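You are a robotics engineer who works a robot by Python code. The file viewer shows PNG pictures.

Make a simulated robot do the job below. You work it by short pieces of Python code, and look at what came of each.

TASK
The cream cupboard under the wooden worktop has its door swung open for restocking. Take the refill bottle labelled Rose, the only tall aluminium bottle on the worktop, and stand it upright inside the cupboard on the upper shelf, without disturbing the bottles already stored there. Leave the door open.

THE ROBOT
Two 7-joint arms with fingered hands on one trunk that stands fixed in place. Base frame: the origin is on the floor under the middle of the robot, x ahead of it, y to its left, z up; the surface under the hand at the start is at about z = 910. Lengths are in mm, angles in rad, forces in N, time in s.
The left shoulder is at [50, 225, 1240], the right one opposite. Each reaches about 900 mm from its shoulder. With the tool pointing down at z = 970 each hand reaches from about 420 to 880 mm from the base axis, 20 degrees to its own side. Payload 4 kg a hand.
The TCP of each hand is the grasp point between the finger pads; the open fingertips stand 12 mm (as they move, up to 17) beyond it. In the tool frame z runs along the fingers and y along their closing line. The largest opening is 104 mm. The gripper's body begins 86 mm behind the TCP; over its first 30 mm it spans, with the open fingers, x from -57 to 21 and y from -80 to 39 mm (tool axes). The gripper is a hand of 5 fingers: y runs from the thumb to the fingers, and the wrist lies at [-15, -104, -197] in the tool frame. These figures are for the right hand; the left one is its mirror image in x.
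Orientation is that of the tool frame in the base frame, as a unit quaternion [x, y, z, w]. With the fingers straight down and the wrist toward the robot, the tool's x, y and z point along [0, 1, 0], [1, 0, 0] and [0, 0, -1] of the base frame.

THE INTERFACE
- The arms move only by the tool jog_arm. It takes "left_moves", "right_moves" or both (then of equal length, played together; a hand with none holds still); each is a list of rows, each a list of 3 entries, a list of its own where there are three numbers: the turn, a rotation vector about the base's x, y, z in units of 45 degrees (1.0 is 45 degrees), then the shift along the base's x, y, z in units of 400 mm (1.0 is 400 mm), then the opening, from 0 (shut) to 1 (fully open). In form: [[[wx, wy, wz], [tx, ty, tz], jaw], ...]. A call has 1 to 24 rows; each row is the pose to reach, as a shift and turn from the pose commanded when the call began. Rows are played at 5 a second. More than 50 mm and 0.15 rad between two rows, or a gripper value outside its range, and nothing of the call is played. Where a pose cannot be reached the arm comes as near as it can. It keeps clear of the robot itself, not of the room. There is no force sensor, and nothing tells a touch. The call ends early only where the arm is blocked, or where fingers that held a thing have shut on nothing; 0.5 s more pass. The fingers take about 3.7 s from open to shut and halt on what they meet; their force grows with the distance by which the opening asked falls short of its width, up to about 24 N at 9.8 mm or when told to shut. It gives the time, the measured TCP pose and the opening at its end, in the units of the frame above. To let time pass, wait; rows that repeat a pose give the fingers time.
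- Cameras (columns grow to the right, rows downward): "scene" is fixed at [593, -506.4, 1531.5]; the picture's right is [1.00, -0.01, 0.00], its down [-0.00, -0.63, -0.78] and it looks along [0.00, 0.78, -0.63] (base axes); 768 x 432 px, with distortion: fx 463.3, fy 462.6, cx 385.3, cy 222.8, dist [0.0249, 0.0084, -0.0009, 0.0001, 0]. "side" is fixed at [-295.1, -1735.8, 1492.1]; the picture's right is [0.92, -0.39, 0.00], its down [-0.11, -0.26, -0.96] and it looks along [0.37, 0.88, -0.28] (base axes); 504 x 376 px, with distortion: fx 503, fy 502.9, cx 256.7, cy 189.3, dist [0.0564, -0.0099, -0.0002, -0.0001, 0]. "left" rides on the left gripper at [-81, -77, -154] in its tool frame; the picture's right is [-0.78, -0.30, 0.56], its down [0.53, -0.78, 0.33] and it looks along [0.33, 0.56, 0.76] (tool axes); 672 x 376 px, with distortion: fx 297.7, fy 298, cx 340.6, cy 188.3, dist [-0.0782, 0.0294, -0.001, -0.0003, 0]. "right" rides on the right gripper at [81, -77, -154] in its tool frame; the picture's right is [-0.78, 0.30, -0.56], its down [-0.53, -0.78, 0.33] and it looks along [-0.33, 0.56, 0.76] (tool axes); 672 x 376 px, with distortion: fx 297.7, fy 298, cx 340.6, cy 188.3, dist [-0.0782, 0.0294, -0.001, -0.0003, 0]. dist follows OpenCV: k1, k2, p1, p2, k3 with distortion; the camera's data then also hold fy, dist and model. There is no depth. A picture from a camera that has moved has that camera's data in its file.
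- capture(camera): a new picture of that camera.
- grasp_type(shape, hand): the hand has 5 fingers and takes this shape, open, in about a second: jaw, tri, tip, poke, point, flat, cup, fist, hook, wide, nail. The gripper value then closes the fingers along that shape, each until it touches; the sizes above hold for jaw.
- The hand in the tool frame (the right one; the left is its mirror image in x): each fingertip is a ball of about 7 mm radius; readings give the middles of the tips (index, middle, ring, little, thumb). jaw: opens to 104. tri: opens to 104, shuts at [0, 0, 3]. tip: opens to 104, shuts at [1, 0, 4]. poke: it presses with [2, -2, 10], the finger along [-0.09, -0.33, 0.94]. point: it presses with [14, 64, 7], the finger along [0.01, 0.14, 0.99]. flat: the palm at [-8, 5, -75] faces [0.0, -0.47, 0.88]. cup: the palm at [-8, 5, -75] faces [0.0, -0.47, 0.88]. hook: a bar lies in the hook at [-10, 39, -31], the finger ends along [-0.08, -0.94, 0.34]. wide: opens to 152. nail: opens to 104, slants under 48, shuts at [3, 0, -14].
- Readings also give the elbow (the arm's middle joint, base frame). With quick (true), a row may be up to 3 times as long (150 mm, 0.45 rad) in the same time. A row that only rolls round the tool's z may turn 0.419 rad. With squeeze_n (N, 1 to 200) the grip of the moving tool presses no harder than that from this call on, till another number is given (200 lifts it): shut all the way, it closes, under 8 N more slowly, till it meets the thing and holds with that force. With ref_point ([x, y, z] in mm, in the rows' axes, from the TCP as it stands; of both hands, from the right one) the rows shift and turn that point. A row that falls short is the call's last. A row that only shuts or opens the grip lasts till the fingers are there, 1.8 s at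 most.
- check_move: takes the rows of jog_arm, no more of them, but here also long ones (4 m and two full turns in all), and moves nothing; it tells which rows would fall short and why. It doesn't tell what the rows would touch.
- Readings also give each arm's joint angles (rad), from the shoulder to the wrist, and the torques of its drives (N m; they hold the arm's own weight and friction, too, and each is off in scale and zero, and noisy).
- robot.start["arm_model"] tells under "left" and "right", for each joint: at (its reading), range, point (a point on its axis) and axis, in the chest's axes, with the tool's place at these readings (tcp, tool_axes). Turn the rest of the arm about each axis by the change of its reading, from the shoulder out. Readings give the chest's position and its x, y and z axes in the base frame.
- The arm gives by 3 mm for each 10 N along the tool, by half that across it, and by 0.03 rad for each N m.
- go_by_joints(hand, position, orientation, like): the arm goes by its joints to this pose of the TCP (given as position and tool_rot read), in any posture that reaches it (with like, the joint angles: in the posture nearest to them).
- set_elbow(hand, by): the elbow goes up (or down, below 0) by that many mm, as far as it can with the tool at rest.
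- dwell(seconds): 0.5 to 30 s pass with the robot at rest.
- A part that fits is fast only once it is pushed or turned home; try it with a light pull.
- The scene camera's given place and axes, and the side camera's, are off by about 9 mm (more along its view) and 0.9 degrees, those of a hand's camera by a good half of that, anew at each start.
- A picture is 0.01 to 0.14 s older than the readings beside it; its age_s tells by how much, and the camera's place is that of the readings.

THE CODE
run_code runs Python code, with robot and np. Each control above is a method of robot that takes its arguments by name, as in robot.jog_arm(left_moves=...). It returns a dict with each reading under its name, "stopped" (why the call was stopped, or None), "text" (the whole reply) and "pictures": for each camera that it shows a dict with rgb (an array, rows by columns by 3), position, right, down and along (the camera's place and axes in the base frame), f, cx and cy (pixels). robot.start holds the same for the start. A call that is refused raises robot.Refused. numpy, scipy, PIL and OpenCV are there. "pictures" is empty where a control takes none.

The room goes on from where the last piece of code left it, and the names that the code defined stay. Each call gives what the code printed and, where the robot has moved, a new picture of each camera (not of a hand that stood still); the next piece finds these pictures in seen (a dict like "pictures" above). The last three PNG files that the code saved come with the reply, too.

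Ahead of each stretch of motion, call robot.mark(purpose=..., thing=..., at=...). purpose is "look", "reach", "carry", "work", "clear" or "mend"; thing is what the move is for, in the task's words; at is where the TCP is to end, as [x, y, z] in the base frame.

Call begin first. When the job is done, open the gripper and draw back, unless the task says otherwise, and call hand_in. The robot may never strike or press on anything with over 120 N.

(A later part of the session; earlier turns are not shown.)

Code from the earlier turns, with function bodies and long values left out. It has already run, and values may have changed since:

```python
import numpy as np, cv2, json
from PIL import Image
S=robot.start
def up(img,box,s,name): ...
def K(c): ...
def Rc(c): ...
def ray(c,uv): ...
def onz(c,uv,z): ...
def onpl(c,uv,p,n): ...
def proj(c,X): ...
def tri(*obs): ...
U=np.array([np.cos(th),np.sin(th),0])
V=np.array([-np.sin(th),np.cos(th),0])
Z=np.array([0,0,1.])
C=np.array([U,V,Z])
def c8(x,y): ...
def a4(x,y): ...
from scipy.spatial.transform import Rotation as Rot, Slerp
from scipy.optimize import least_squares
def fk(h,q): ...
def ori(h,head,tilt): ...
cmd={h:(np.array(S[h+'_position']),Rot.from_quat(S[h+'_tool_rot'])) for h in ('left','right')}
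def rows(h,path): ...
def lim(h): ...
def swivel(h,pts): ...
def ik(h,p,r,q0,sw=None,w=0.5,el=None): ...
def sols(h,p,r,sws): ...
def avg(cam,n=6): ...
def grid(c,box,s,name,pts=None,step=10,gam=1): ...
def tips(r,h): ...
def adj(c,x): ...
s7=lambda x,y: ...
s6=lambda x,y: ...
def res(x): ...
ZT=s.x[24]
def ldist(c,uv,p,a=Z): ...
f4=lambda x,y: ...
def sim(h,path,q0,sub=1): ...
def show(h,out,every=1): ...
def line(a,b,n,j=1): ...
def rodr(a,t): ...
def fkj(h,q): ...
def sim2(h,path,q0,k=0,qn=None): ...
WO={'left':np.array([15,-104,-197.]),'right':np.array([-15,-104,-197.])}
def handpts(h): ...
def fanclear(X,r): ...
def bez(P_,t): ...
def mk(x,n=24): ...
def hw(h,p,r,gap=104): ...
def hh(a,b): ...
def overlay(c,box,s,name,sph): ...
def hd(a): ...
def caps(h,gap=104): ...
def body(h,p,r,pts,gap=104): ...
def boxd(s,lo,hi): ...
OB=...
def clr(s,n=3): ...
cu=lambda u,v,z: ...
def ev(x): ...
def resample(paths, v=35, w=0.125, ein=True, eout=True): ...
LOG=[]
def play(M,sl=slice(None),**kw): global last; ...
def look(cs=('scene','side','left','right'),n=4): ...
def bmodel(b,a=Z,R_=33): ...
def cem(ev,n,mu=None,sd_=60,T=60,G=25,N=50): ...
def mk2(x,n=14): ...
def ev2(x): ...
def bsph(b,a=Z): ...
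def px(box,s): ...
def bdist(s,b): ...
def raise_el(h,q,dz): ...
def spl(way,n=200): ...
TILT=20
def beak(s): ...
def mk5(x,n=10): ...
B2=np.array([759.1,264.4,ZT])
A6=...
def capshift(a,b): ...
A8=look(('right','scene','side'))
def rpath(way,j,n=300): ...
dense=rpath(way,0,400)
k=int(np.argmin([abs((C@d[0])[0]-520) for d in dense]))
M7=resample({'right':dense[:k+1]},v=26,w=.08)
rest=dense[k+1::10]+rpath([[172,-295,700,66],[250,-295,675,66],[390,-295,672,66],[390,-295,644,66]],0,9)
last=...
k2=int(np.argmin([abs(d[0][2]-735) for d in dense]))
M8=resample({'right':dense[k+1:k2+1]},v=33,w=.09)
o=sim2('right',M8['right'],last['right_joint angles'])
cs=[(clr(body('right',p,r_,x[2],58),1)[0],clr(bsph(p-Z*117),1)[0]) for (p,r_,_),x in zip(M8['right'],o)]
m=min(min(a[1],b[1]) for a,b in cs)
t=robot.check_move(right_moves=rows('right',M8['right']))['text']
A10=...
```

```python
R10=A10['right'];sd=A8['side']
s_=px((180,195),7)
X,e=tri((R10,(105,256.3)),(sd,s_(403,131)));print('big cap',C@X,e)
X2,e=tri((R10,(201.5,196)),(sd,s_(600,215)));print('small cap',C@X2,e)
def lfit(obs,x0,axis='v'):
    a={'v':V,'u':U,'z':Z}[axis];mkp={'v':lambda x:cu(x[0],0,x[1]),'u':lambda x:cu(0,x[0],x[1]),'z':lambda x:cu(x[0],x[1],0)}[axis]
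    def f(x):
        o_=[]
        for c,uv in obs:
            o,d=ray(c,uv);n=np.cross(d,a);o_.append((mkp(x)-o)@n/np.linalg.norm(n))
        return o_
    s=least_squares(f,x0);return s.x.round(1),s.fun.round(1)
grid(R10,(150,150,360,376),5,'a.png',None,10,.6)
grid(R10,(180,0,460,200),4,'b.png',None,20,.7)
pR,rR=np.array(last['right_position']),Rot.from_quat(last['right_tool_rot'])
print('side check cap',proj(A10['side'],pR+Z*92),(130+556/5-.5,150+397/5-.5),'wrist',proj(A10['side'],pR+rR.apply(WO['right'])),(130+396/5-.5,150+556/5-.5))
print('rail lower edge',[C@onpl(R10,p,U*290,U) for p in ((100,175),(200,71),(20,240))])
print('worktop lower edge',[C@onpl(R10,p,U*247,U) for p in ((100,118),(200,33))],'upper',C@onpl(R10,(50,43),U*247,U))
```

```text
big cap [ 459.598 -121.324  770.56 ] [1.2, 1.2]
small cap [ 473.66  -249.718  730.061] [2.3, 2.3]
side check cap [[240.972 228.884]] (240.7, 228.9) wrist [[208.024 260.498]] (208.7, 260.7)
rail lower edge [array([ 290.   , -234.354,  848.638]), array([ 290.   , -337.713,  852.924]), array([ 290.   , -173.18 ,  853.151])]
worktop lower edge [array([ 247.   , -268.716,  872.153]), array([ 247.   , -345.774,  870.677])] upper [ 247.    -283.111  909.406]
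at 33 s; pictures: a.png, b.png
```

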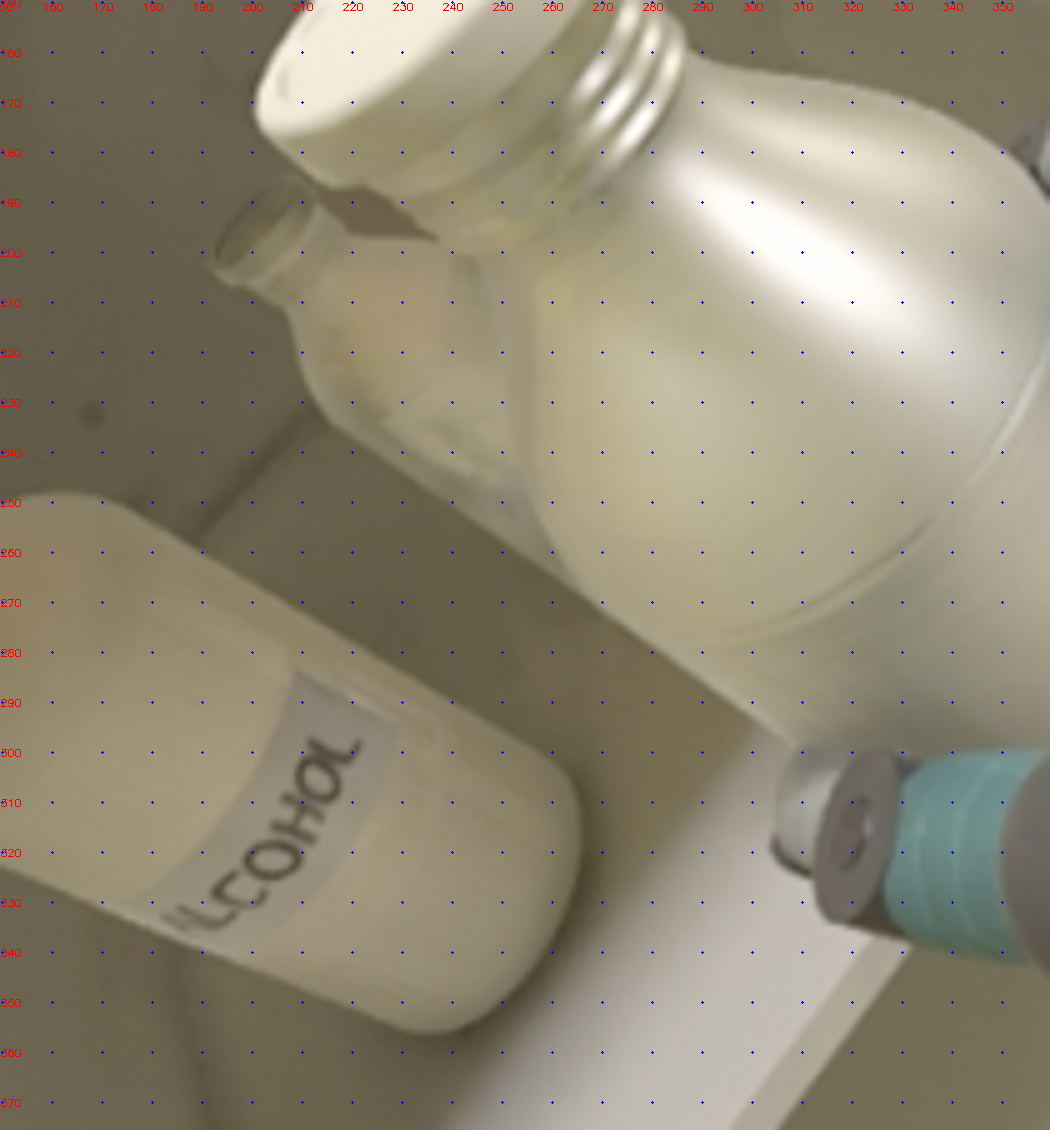

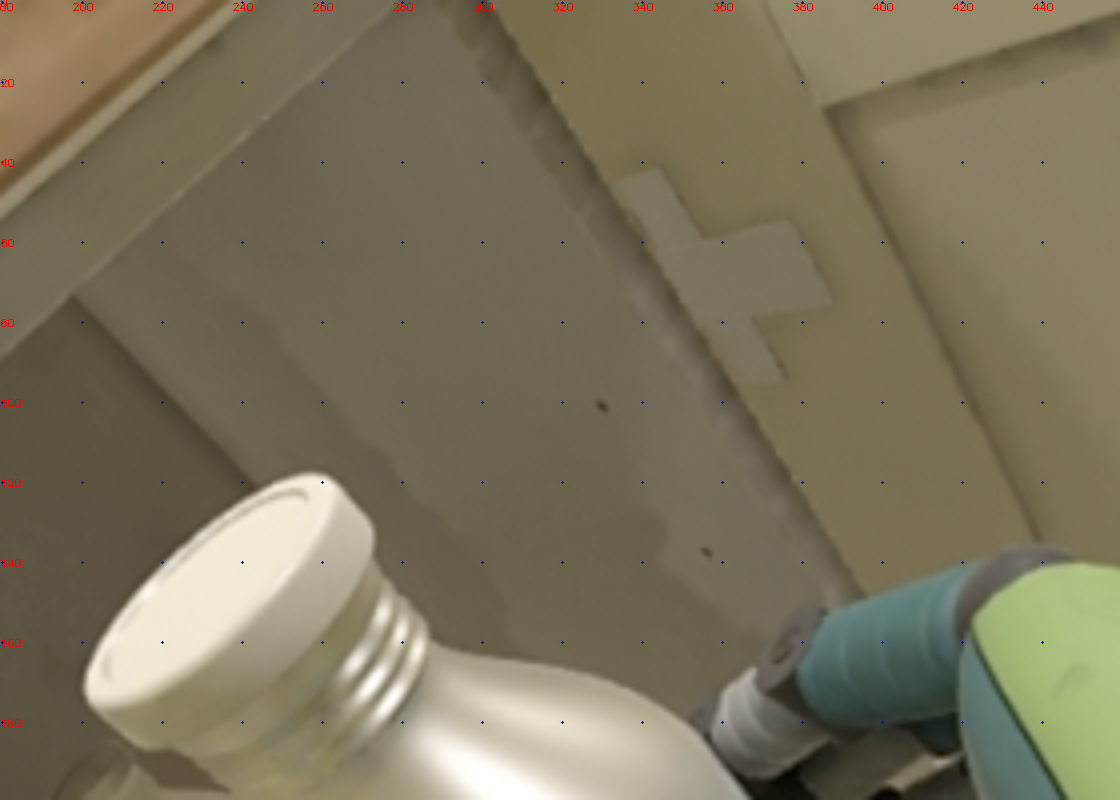

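```python
a_=px((150,150),5);b_=px((180,0),4)
print('shelf top edge',lfit([(R10,a_(727,1128)),(R10,a_(870,940)),(sd,s_(130,556)),(sd,s_(398,617))],[300,530]))
print('shelf low edge',lfit([(R10,a_(778,1128)),(R10,a_(912,948)),(sd,s_(130,583)),(sd,s_(398,643))],[300,515]))
print('big r',[ldist(R10,a_(*p),X) for p in ((200,548),(540,750),(60,890),(380,1020))],'small r',ldist(R10,a_(400,472),X2))
for z in (520,525,530,535): print(z,[round(float(np.linalg.norm((onz(R10,a_(*p),z)-X)[:2])),1) for p in ((582,840),(560,930),(500,1005),(435,1033))])
print('back edge of shelf',lfit([(R10,a_(200,535)),(R10,a_(305,422)),(sd,s_(500,272)),(sd,s_(545,280))],[850,530]))
print('door hinge edge',[C@onpl(R10,b_(*p),U*u,U) for u in (270,285) for p in ((500,10),(860,590))])
print('holes',[C@onpl(R10,b_(*p),V*-462,V) for p in ((601,405),(706,551))])
pts=np.vstack([[cu(u,v,z) for z in range(530,740,20)] for u,v in ((470,-380),(380,-345),(380,-410))])
grid(R10,(180,60,460,330),4,'a.png',pts,20,.7)
```

```text
shelf top edge (array([319.3, 518.5]), array([-0.1,  0.1,  0.4, -0.4]))
shelf low edge (array([320.3, 500.1]), array([ 0.1, -0.1,  1. , -1. ]))
big r [np.float64(48.33608721950091), np.float64(47.61305435240967), np.float64(46.34702965947758), np.float64(46.90048098123274)] small r 31.375099325248986
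520 [40.3, 40.6, 41.0, 44.7]
525 [44.9, 46.6, 45.5, 45.5]
530 [49.8, 52.6, 50.3, 47.1]
535 [55.0, 58.6, 55.4, 49.6]
back edge of shelf (array([664.6, 598.6]), array([-0.6,  0.7,  0. , -0.1]))
door hinge edge [array([ 270.   , -435.336,  840.97 ]), array([ 270.   , -433.3  ,  673.349]), array([ 285.   , -444.75 ,  839.363]), array([ 285.   , -442.586,  661.136])]
holes [array([ 394.092, -462.   ,  714.431]), array([ 394.065, -462.   ,  643.207])]
at 33 s; pictures: a.png
```

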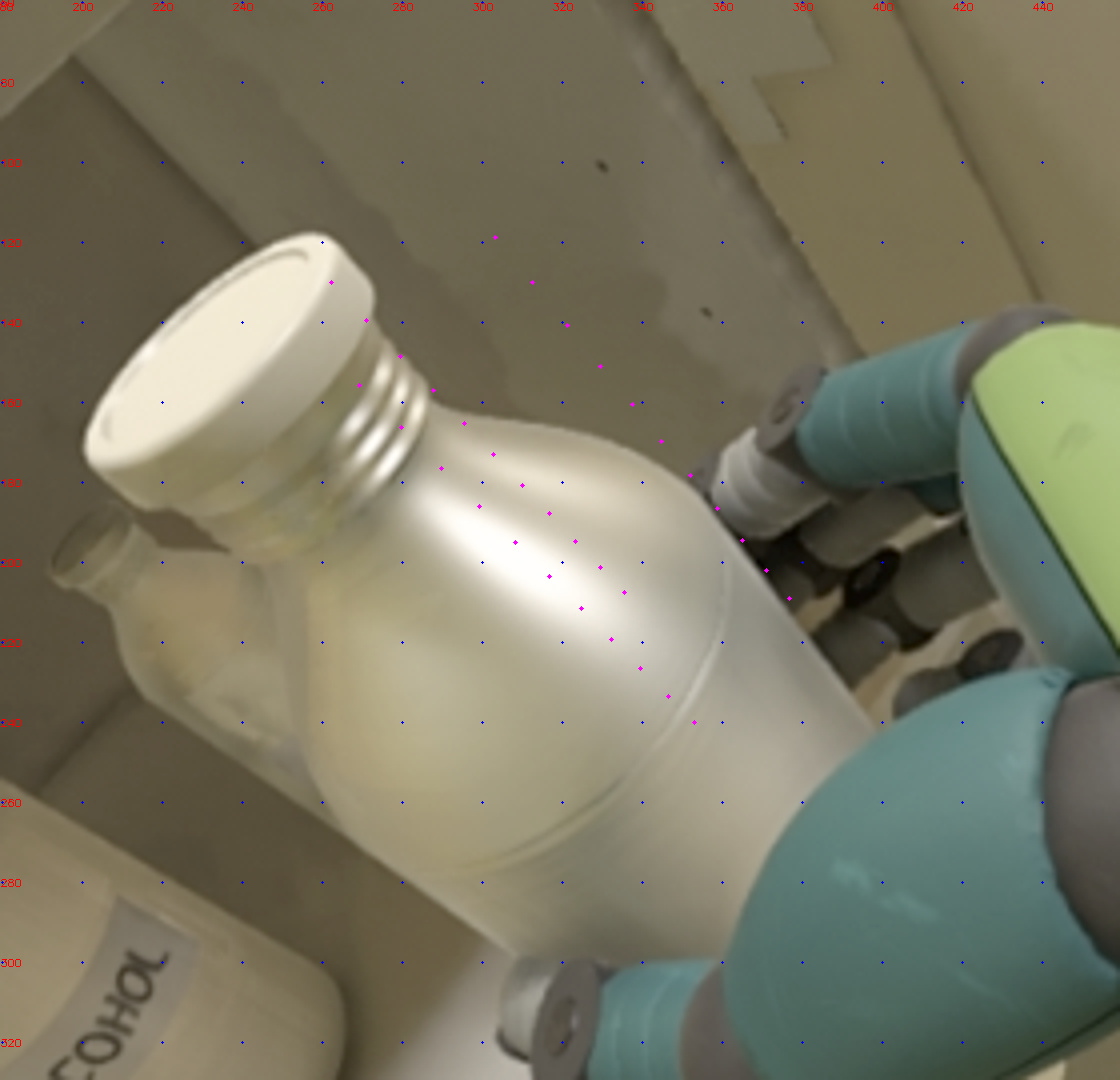

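```python
print('left holes',[(C@onpl(sd,s_(*p),V*v,V)).round() for v in (-10,5) for p in ((143,218),(149,313),(151,410),(157,505))])
def visible(p,r_,X):
    o=p+r_.apply([81,-77,-154]);h_=hw('right',p,r_,58);b=bsph(p-Z*117);Sx=np.vstack([h_[0][:-5],b[0][:7]]);Sr=np.r_[h_[1][:-5],b[1][:7]]
    d=X-o;d/=np.linalg.norm(d,axis=1)[:,None];w=Sx-o;t=d@w.T;D=np.sqrt(np.maximum((w**2).sum(1)[None]-t**2,0))
    return ((D>Sr[None])|(t<0)).all(1)
us=np.arange(340,490,20);vs=np.arange(-240,-441,-10)
Xg=np.array([cu(u,v,590) for u in us for v in vs]);v0=visible(pR,rR,Xg)
for c in ((215,-295,675,80),(215,-295,675,92),(215,-275,675,86),(215,-255,675,80)):
    v1=visible(cu(*c[:3]),ori('right',c[3],TILT),Xg);print(c)
    for u,row in list(zip(us,(v0|v1).reshape(len(us),-1)))[::2]: print(u,''.join('.' if x else '#' for x in row))
```

```text
left holes [array([333., -10., 738.]), array([336., -10., 675.]), array([334., -10., 612.]), array([337., -10., 547.]), array([356.,   5., 728.]), array([358.,   5., 665.]), array([357.,   5., 600.]), array([360.,   5., 534.])]
(215, -295, 675, 80)
340 .####################
380 .####################
420 ############.........
460 ###########..........
(215, -295, 675, 92)
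340 .###################.
380 .##################..
420 #######...#######....
460 ######...............
(215, -275, 675, 86)
340 .##################..
380 .##################..
420 #######..............
460 #######..............
(215, -255, 675, 80)
340 .#################...
380 .#################...
420 ########.............
460 #######..............
at 33 s; pictures: none, as the robot has not moved
```

```python
g=C@cmd['right'][0];h0=np.degrees(np.arctan2(*cmd['right'][1].apply([0,0,1])[[1,0]]))
M9=resample({'right':rpath([[*g,h0],[175,-284,685,77],[198,-272,668,86]],0,100)},v=24,w=.08);o=sim2('right',M9['right'],last['right_joint angles'])
print(len(o),o[-1][0],clr(body('right',*M9['right'][-1][:2],o[-1][2],58)))
t=robot.check_move(right_moves=rows('right',M9['right']))['text'];print(t[:25])
if t.startswith('every'):
    r=play(M9);A11=look(('right','side'))
    edges=[cu(315,v,521) for v in range(5,-446,-25)]+[cu(u,v,521) for u in range(315,850,25) for v in (5,-445)]
    grid(A11['right'],(0,0,672,376),2,'a.png',edges,20,.7)
```

```text
7 [-0.378  0.187 -0.125  1.411  1.954 -0.708 -0.755] [('door', 72), ('shelf', 119), ('sideR', 132)]
every row is in reach
rig
t 34.8 stopped None ["right joints allow a turn about the tool's z of: [0.349, -2.269]"]
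left pos [609.9, 330.3, 1164.6] err [-0.1  0.3 -0.4] [-0.001  0.    -0.001] gap 100.9 q [0.714, 0.323, -0.333, 1.993, -0.548, -1.922, 1.955] E [ 429.   66. 1001.] tq [21.71, 2.33, 3.17, 2.96, -0.95, 0.76, -0.02]
right pos [326.4, -81.7, 668.9] err [-0.7 -2.9  0.9] [ 0.003 -0.001  0.005] gap 53.0 q [-0.37, 0.243, -0.188, 1.412, 2.044, -0.668, -0.785] E [-241. -197.  915.] tq [2.48, 0.89, -1.18, 7.95, 0.99, -1.11, 0.58]
at 35 s; pictures: scene, right, side, a.png
```

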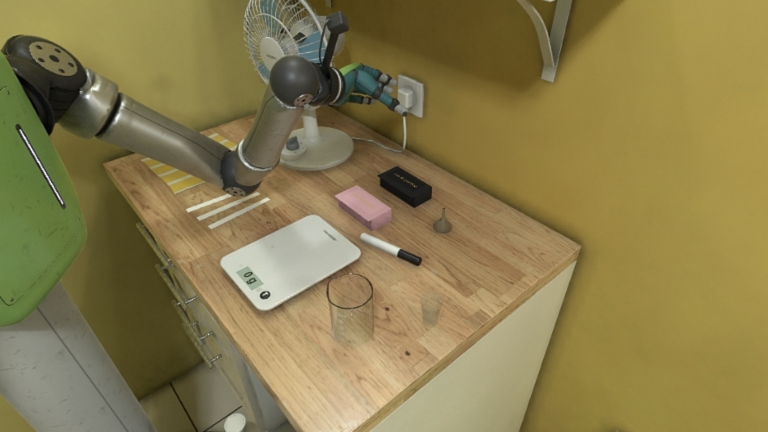

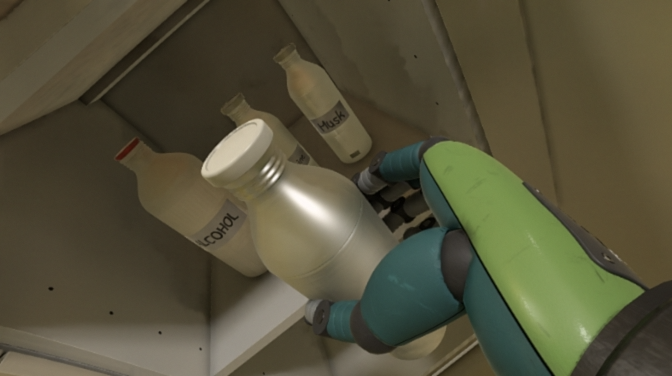

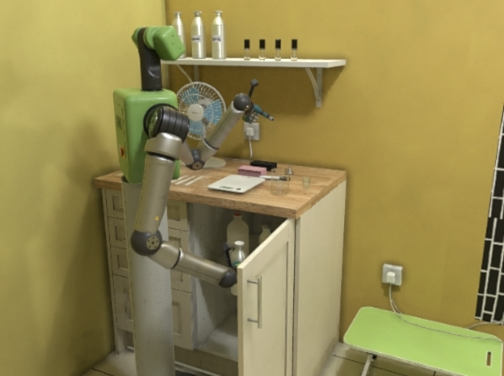

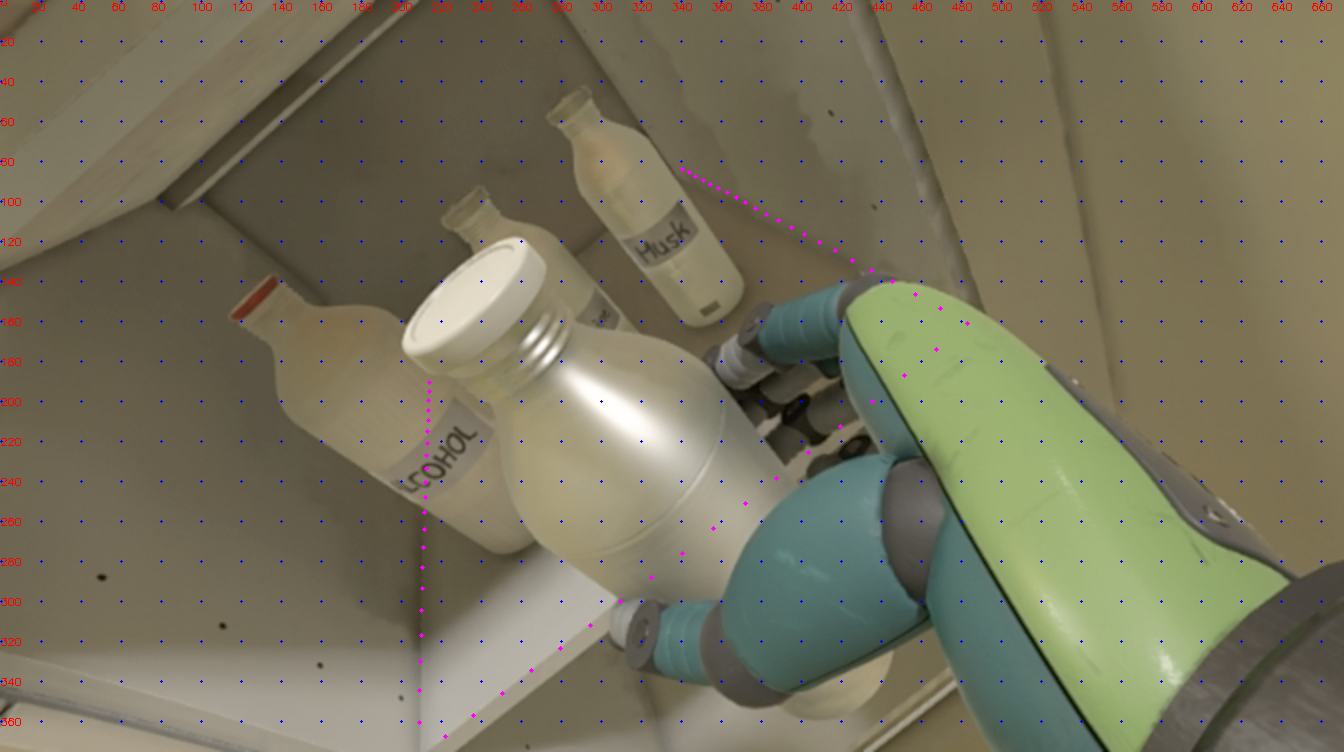

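```python
R11=A11['right']
hl=[(50.5,288.3),(111,312.7),(159.7,332.3),(200.3,348.7)];hs_=[s_(*p) for p in ((143,218),(149,313),(151,410),(157,505))]
for a,b in zip(hl,hs_): Xh,e=tri((R11,a),(sd,b));print('hole',C@Xh,e)
for a,b in (((415,56.3),(601,405)),((437,103.5),(706,551))):
    for bb in ((601,405),(706,551)): Xh,e=tri((R11,a),(R10,b_(*bb)));print('rhole',C@Xh,e)
X,e=tri((R10,(105,256.3)),(sd,s_(403,131)),(R11,(126.5,148.5)));print('big cap',C@X,e)
X2,e=tri((R10,(201,195)),(sd,s_(600,213)),(R11,(231,101)));print('small cap',C@X2,e)
print('musk cap',C@onz(R11,(283,50.5),X2[2]),'base',C@onz(R11,(355,147),521))
grid(R11,(170,255,330,376),7,'a.png',None,10,.7)
grid(R11,(210,30,450,200),5,'b.png',None,20,.6)
grid(sd,(185,255,245,295),16,'c.png',None,5,.7)
```

```text
hole [352.704   3.058 729.478] [0.0, 0.0]
hole [348.854  -1.009 668.192] [0.9, 0.9]
hole [349.403   0.148 604.007] [0.0, 0.0]
hole [346.143  -3.379 542.601] [0.9, 0.9]
rhole [-911.585  157.15  1250.123] [17.1, 17.1]
rhole [ 361.267 -444.252  663.6  ] [1.7, 1.7]
rhole [-148.629 -203.273  941.458] [4.5, 4.5]
rhole [-596.128    8.248 1247.227] [10.8, 10.8]
big cap [ 462.635 -118.968  769.322] [2.0, 0.9, 1.7]
small cap [ 475.775 -249.522  729.848] [1.7, 3.1, 1.7]
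musk cap [ 502.076 -344.77   729.848] base [ 536.955 -348.63   521.   ]
at 35 s; pictures: a.png, b.png, c.png
```

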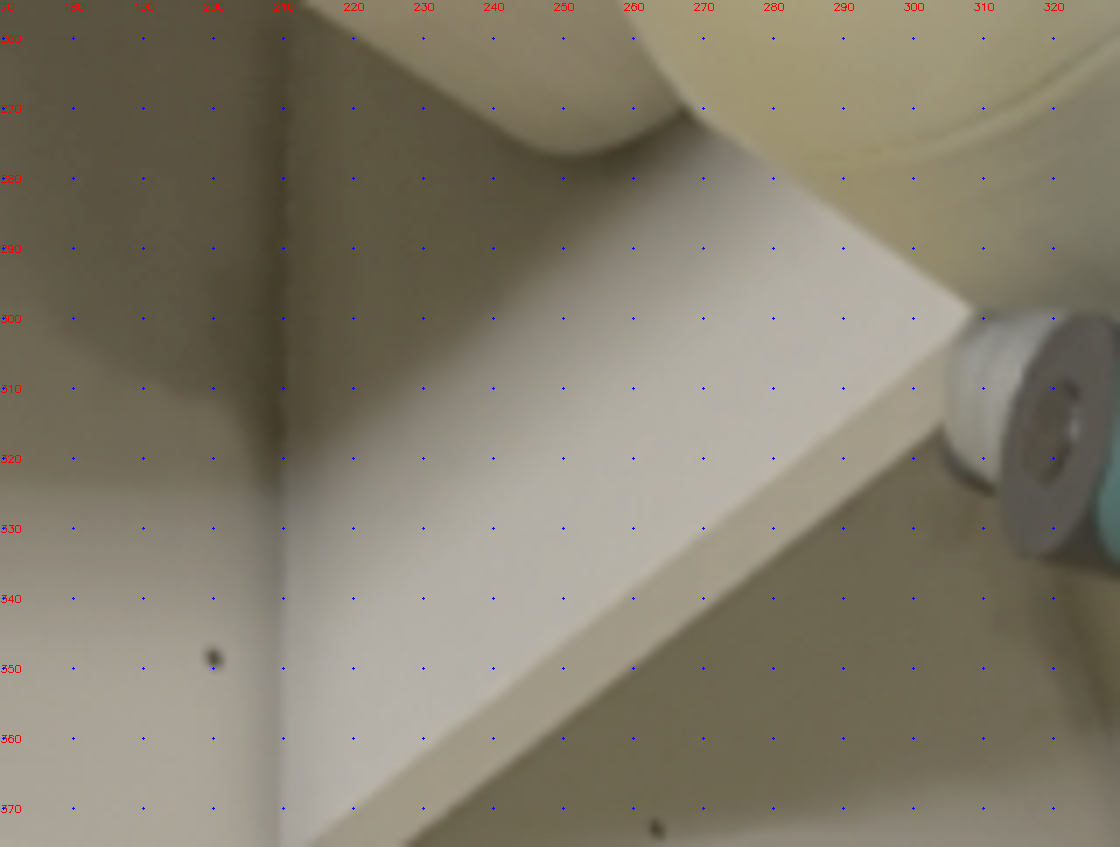

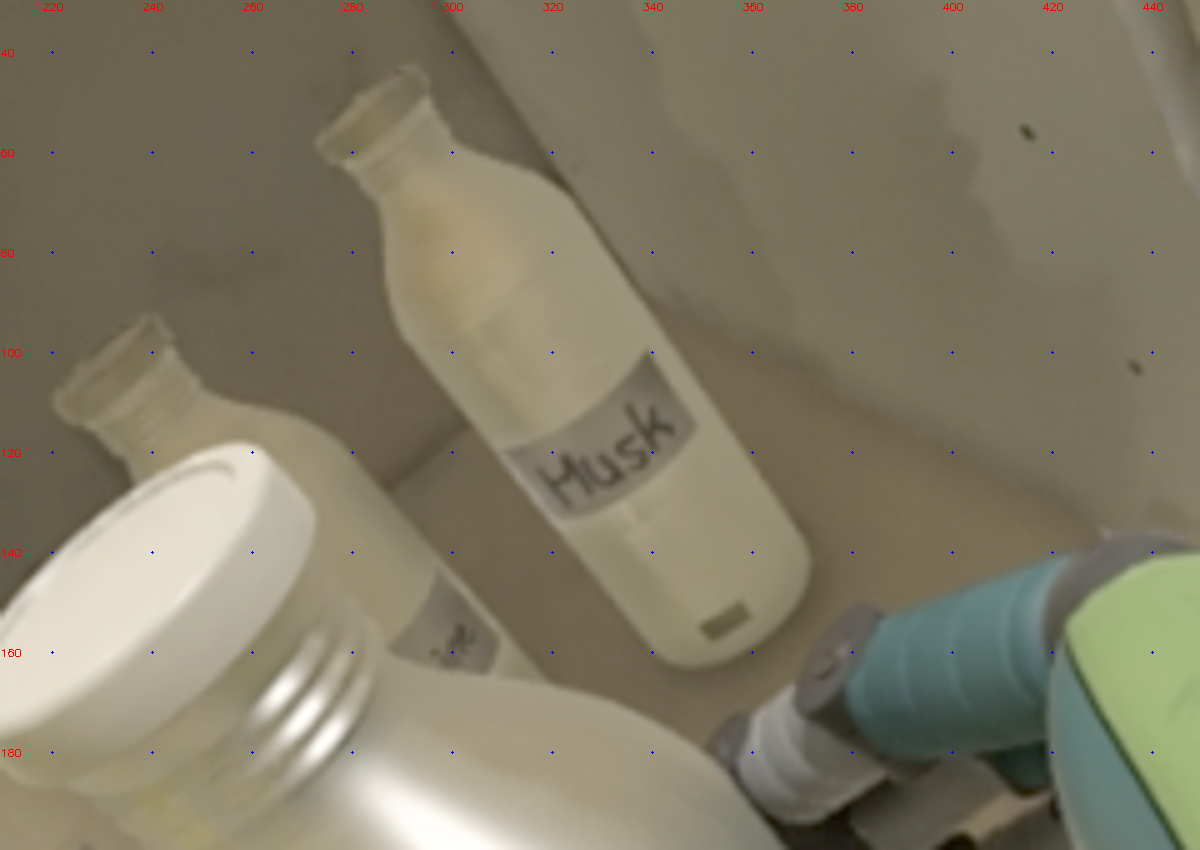

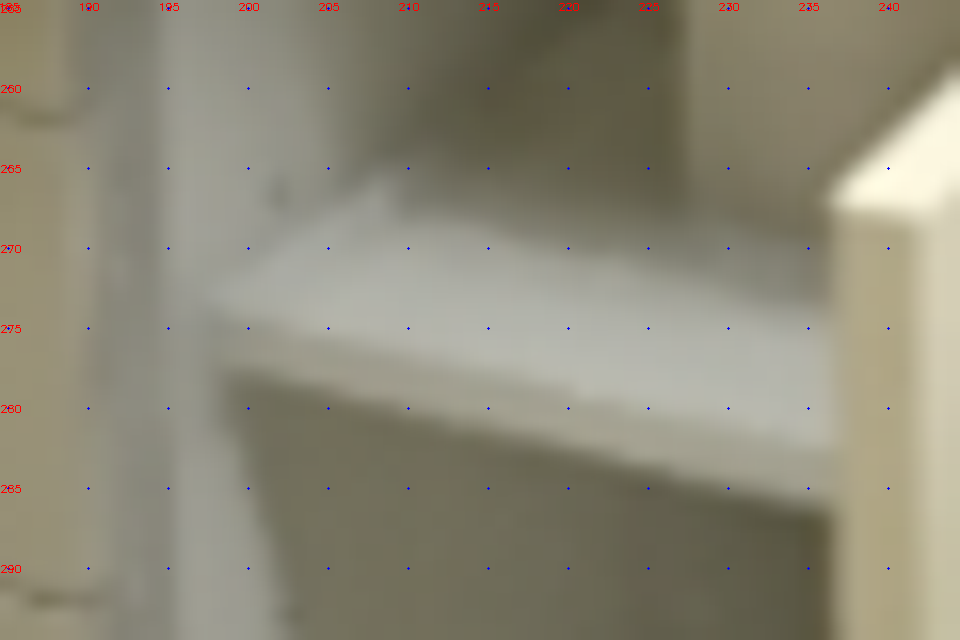

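```python
OB.update(shelf=([315,-445,503],[870,3,521]),sideR=([295,-483,100],[870,-443,875]),door=([-205,-505,100],[295,-435,872]),rail=([290,-483,848],[400,0,875]),
  b2=([443,-283,521],[509,-216,731]),musk=([475,-381,521],[570,-312,731]),big=([415,-167,521],[510,-71,771]))
tgt=cu(401,-333,637)
d1=rpath([[*(C@cmd['right'][0]),86],[260,-310,666,76],[340,-333,664,68],[401,-333,664,68],[401,-333,646,68]],0,200)
M10=resample({'right':d1},v=24,w=.07);rP=ori('right',68,TILT)
M10['right']+=[(tgt+Z*z,rP,0) for z in (5,2,0)]
o=sim2('right',M10['right'],last['right_joint angles'])
for i in range(0,len(o),2):
    p,r_,_=M10['right'][i];print((C@p).round(),o[i][0].round(2),round(o[i][1]),(C@o[i][2][3]).round(),clr(body('right',p,r_,o[i][2],58),3),clr(bsph(p-Z*117),2))
m=min(clr(body('right',p,r_,x[2],58),1)[0][1] for (p,r_,_),x in zip(M10['right'],o))
t=robot.check_move(right_moves=rows('right',M10['right']))['text'];print(t[:25],m)
if t.startswith('every') and m>20:
    robot.mark(purpose='carry',thing='refill bottle labelled Rose',at=tgt.round().tolist())
    r=play(M10);print(r['right_fingertips']);A12=look(('right','side'))
    edges=np.vstack([[cu(317,v,521) for v in range(5,-446,-25)]+[cu(u,v,521) for u in range(315,850,25) for v in (2,-445)],bmodel(cu(476,-250,521))])
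    grid(A12['right'],(0,0,672,376),2,'a.png',edges,20,.7)
    grid(A11['right'],(185,100,400,360),4,'b.png',None,10,.8);grid(A12['right'],(185,100,400,360),4,'c.png',None,10,.8)
```

```text
[ 205. -276.  668.] [-0.36  0.23 -0.19  1.4   2.04 -0.64 -0.79] 0 [-234. -195.  913.] [('door', 60), ('sideR', 121), ('shelf', 140)] [('shelf', 85), ('rail', 114)]
[ 237. -294.  667.] [-0.31  0.17 -0.18  1.37  2.03 -0.57 -0.78] 0 [-210. -191.  905.] [('door', 50), ('sideR', 90), ('shelf', 123)] [('shelf', 55), ('rail', 97)]
[ 278. -312.  666.] [-0.24  0.1  -0.17  1.31  2.02 -0.49 -0.78] 0 [-176. -188.  897.] [('door', 36), ('sideR', 59), ('shelf', 108)] [('shelf', 29), ('rail', 86)]
[ 320. -324.  665.] [-0.16  0.03 -0.16  1.24  2.02 -0.42 -0.81] 0 [-139. -187.  891.] [('door', 27), ('sideR', 39), ('top', 84)] [('shelf', 24), ('door', 80)]
[ 364. -331.  664.] [-0.06 -0.05 -0.15  1.14  2.02 -0.39 -0.86] 0 [ -97. -188.  890.] [('door', 25), ('sideR', 31), ('top', 59)] [('shelf', 23), ('b2', 60)]
[ 399. -333.  653.] [ 0.04 -0.13 -0.08  0.98  2.04 -0.42 -0.97] 0 [ -53. -190.  894.] [('sideR', 30), ('door', 38), ('musk', 42)] [('shelf', 12), ('b2', 34)]
[ 401. -333.  642.] [ 0.07 -0.15 -0.03  0.9   2.06 -0.46 -1.05] 0 [ -40. -192.  896.] [('sideR', 30), ('door', 39), ('musk', 40)] [('shelf', 1), ('b2', 32)]
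[ 401. -333.  637.] [ 0.08 -0.16 -0.01  0.86  2.08 -0.48 -1.08] 0 [ -36. -193.  897.] [('sideR', 30), ('door', 39), ('musk', 40)] [('shelf', -4), ('b2', 32)]
every row is in reach
rig 25
t 38.0 stopped None ["right joints allow a turn about the tool's z of: [0.698, -0.524]"]
left pos [609.9, 330.3, 1164.5] err [-0.1  0.3 -0.5] [-0.001  0.    -0.001] gap 100.9 q [0.712, 0.323, -0.333, 1.993, -0.548, -1.922, 1.955] E [ 429.   66. 1001.] tq [21.77, 2.34, 3.11, 2.82, -0.96, 0.75, -0.01]
right pos [520.9, 4.4, 637.5] err [-0.3 -1.9  0.5] [0.005 0.003 0.004] gap 53.1 q [0.089, -0.065, -0.204, 0.866, 2.368, -0.41, -1.183] E [ -49. -216.  896.] tq [10.98, -5.91, -2.2, 8.41, 0.44, -1.81, 0.59]
[[6.1, 36.1, 4.4], [-11.0, 35.5, 3.9], [-28.2, 36.0, -0.1], [-43.2, 31.5, -12.2], [0.0, -36.6, 3.7]]
at 38 s; pictures: scene, right, side, a.png, b.png, c.png
```

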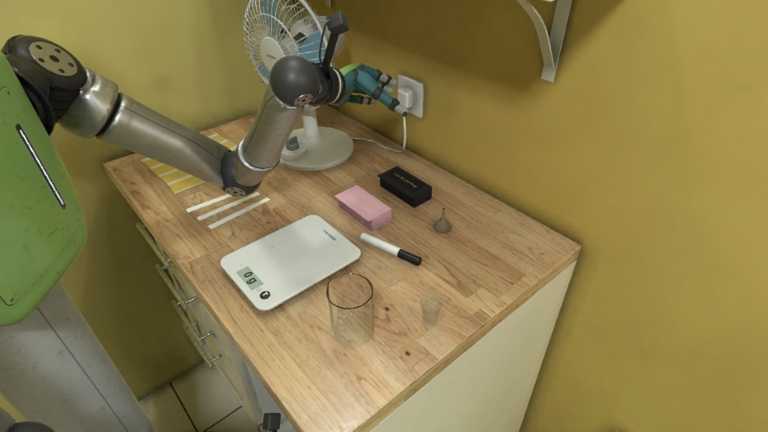

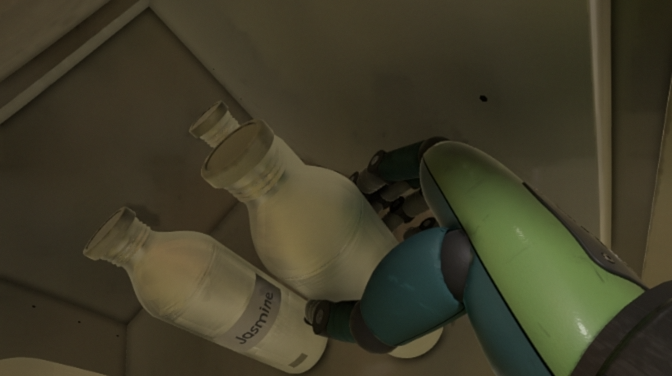

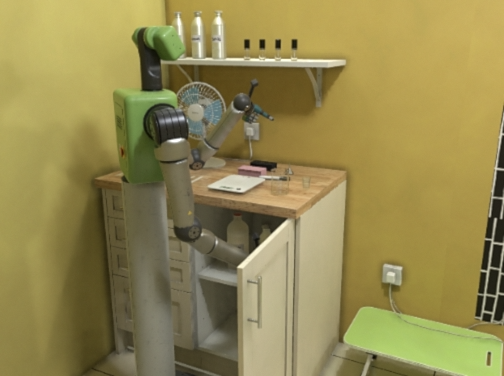

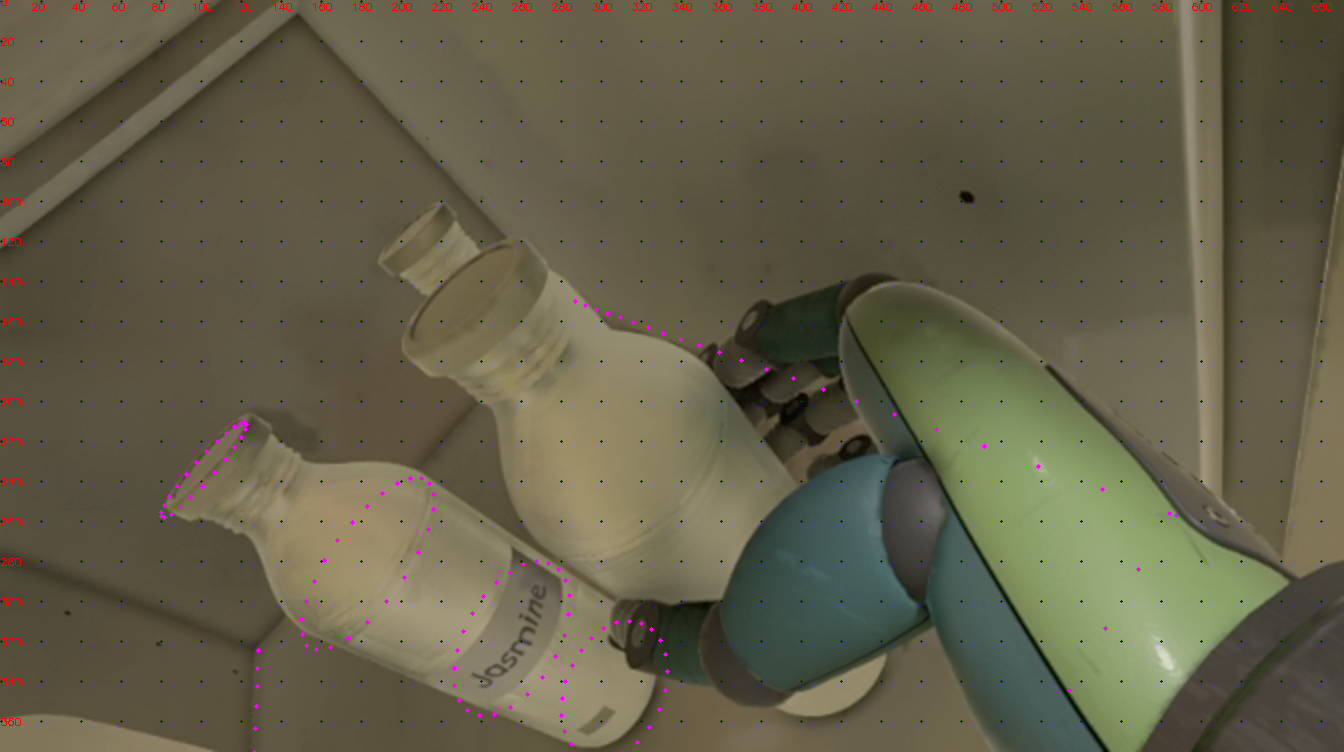

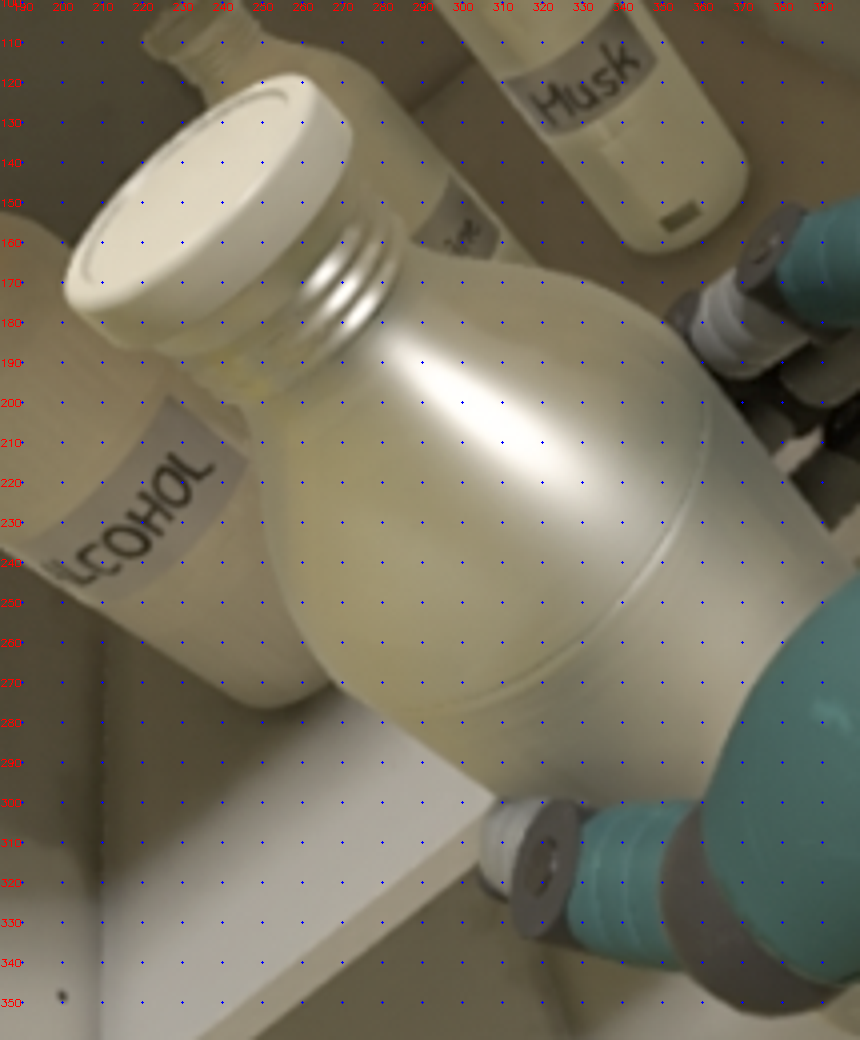

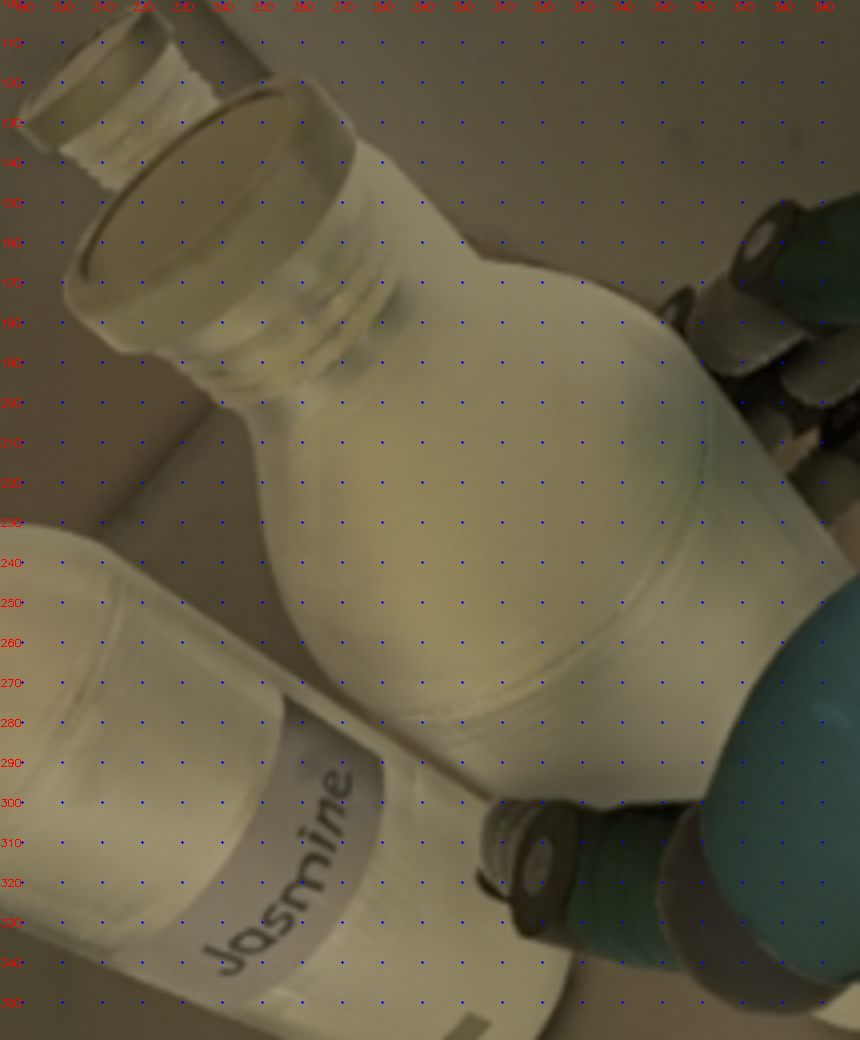

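```python
R12=A12['right']
Xj,e=tri((R10,(200.5,194.5)),(R11,(230.8,101)),(R12,(102.5,230.7)));print('jasmine cap',C@Xj,e)
Xm,e=tri((R11,(283.3,50.3)),(R12,(205.3,116)));print('musk cap',C@Xm,e)
for z in (519,521,523,525): print(z,[round(float(np.linalg.norm((onz(R12,p,z)-Xj)[:2])),1) for p in ((326,345),(318,361),(300,372.5))])
print('held on worktop',[round(float(np.linalg.norm((onz(A6['right'],p,ZT)-B2)[:2])),1) for p in ((446,330),(435,350),(410,359.5))])
data=[S]+[r for _,r in LOG];load=[0,0,0,0,0,0,0,1,1,1,1,None];print(len(data))
for j in (3,4,5,6):
    Am=[];y=[]
    for r_,l in zip(data,load):
        p,R_,pts,J=fkj('right',r_['right_joint angles']);ax=J[3:,j]
        com=p+R_@np.array([-8,-45,-120.]);lev=lambda X:np.cross(ax,X-pts[j])[2]/1000
        Am.append([1,lev(com)]+([lev(pts[5])] if j==3 else [])+[lev(p)]);y.append(r_['right_joint torques'][j])
    Am=np.array(Am);y=np.array(y);F=Am[:-1].copy();F[:,-1]*=load[:-1]
    c=np.linalg.lstsq(F,y[:-1],rcond=None)[0];print(j+1,c,'res',(F@c-y[:-1]).round(2),'load now',(y[-1]-Am[-1,:-1]@c[:-1])/Am[-1,-1],'lever',Am[-1,-1])
ims=[(255*(a['right']['rgb'][290:376,295:465]/255.)**g_).astype(np.uint8) for a,g_ in ((A6,.8),(A8,.8),(A11,.8),(A12,.6))]
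Image.fromarray(np.vstack([np.hstack(ims[:2]),np.hstack(ims[2:])])).resize((340*4,172*4),Image.BICUBIC).save('a.png')
```

```text
jasmine cap [ 480.02  -249.778  728.355] [0.7, 1.2, 0.8]
musk cap [ 102.955 -310.561  790.947] [1.1, 1.1]
519 [25.4, 26.0, 28.6]
521 [27.0, 27.5, 29.0]
523 [28.7, 29.0, 29.5]
525 [30.3, 30.5, 30.1]
held on worktop [30.2, 31.0, 31.4]
12
4 [ -0.18   47.808 -36.924   3.749] res [-0.01 -0.2   0.16  0.02 -0.23  0.16  0.07 -0.04  0.08 -0.11  0.12] load now 3.1282490257214084 lever 0.4522257721520779
5 [-0.219 11.384  4.94 ] res [ 0.07  0.05 -0.04 -0.05 -0.01 -0.03 -0.07  0.03  0.01 -0.01  0.04] load now 5.256613956144262 lever 0.0778883245324139
6 [ 0.086 11.339  4.846] res [-0.   -0.05  0.05 -0.03  0.01  0.03  0.04 -0.02  0.   -0.01  0.  ] load now 5.4689212326353855 lever -0.18258057267327507
7 [ 0.358 19.65   5.828] res [-0.02  0.04  0.04 -0.02 -0.02  0.06 -0.08  0.02 -0.02 -0.   -0.  ] load now 6.11682004831394 lever 0.03625857183730631
at 38 s; pictures: a.png
```

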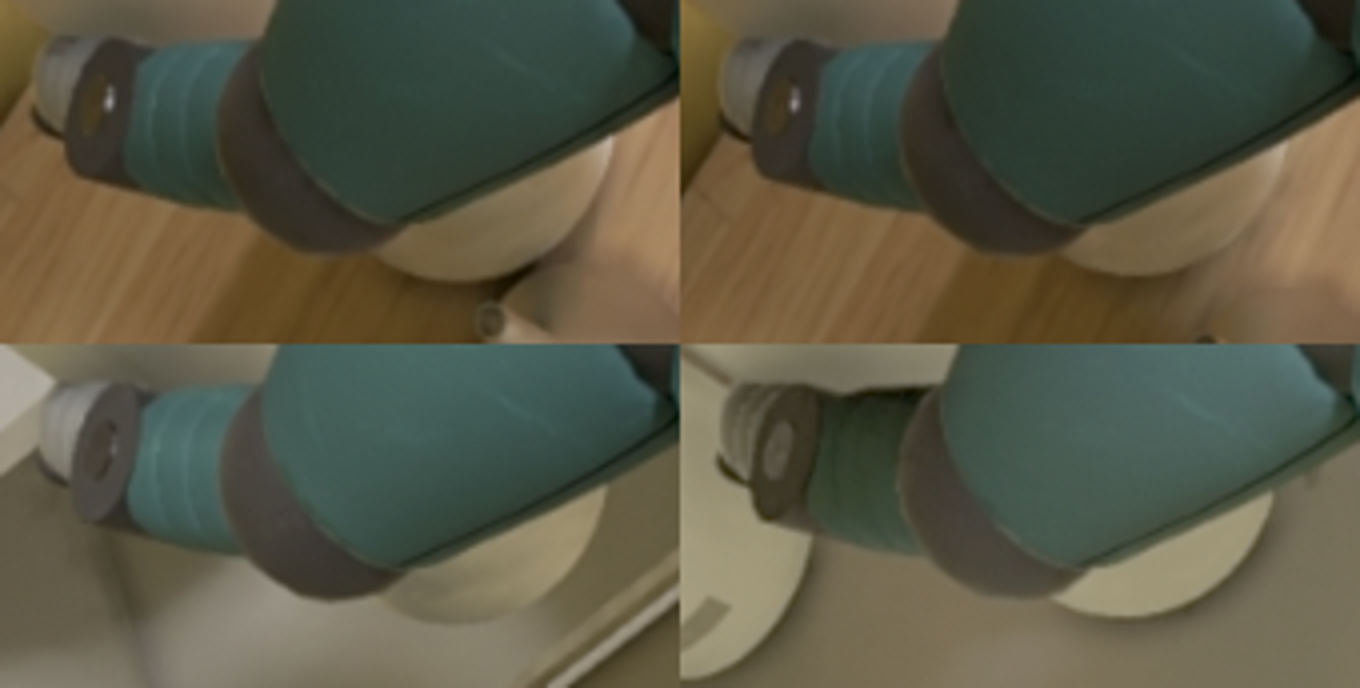

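```python
def loadnow(rn):
    out=[]
    for j in (3,4,5,6):
        Am=[];y=[]
        for r_ in data[:-1]+[rn]:
            p,R_,pts,J=fkj('right',r_['right_joint angles']);ax=J[3:,j]
            com=p+R_@np.array([-8,-45,-120.]);lev=lambda X:np.cross(ax,X-pts[j])[2]/1000
            Am.append([1,lev(com)]+([lev(pts[5])] if j==3 else [])+[lev(p)]);y.append(r_['right_joint torques'][j])
        Am=np.array(Am);y=np.array(y);F=Am[:-1].copy();F[:,-1]*=load[:-1]
        c=np.linalg.lstsq(F,y[:-1],rcond=None)[0];out.append(round(float((y[-1]-Am[-1,:-1]@c[:-1])/Am[-1,-1]),1))
    return out
r=play({'right':[(tgt-Z*z,rP,0) for z in (1.3,2.5)]});print(loadnow(r),r['right_fingertips']);A13=look(('right',))
grid(A13['right'],(185,100,460,376),4,'c.png',None,10,.7)
```

```text
t 38.9 stopped None ["right joints allow a turn about the tool's z of: [0.698, -0.524]"]
left pos [609.9, 330.4, 1164.5] err [-0.1  0.4 -0.5] [-0.001  0.    -0.001] gap 100.9 q [0.712, 0.325, -0.333, 1.993, -0.548, -1.922, 1.955] E [ 429.   66. 1001.] tq [22.13, 2.17, 3.04, 2.87, -0.96, 0.74, -0.01]
right pos [520.4, 4.0, 636.0] err [-0.8 -2.3  1.5] [0.002 0.001 0.005] gap 53.1 q [0.096, -0.056, -0.229, 0.853, 2.428, -0.408, -1.222] E [ -51. -220.  895.] tq [9.42, -5.16, -2.03, 7.87, 0.18, -1.43, 0.46]
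[1.9, 2.2, 3.2, 2.5] [[6.5, 36.4, 2.9], [-11.0, 35.5, 3.9], [-28.2, 36.0, -0.1], [-43.2, 31.5, -12.2], [0.0, -36.6, 3.7]]
at 39 s; pictures: scene, side, c.png
```

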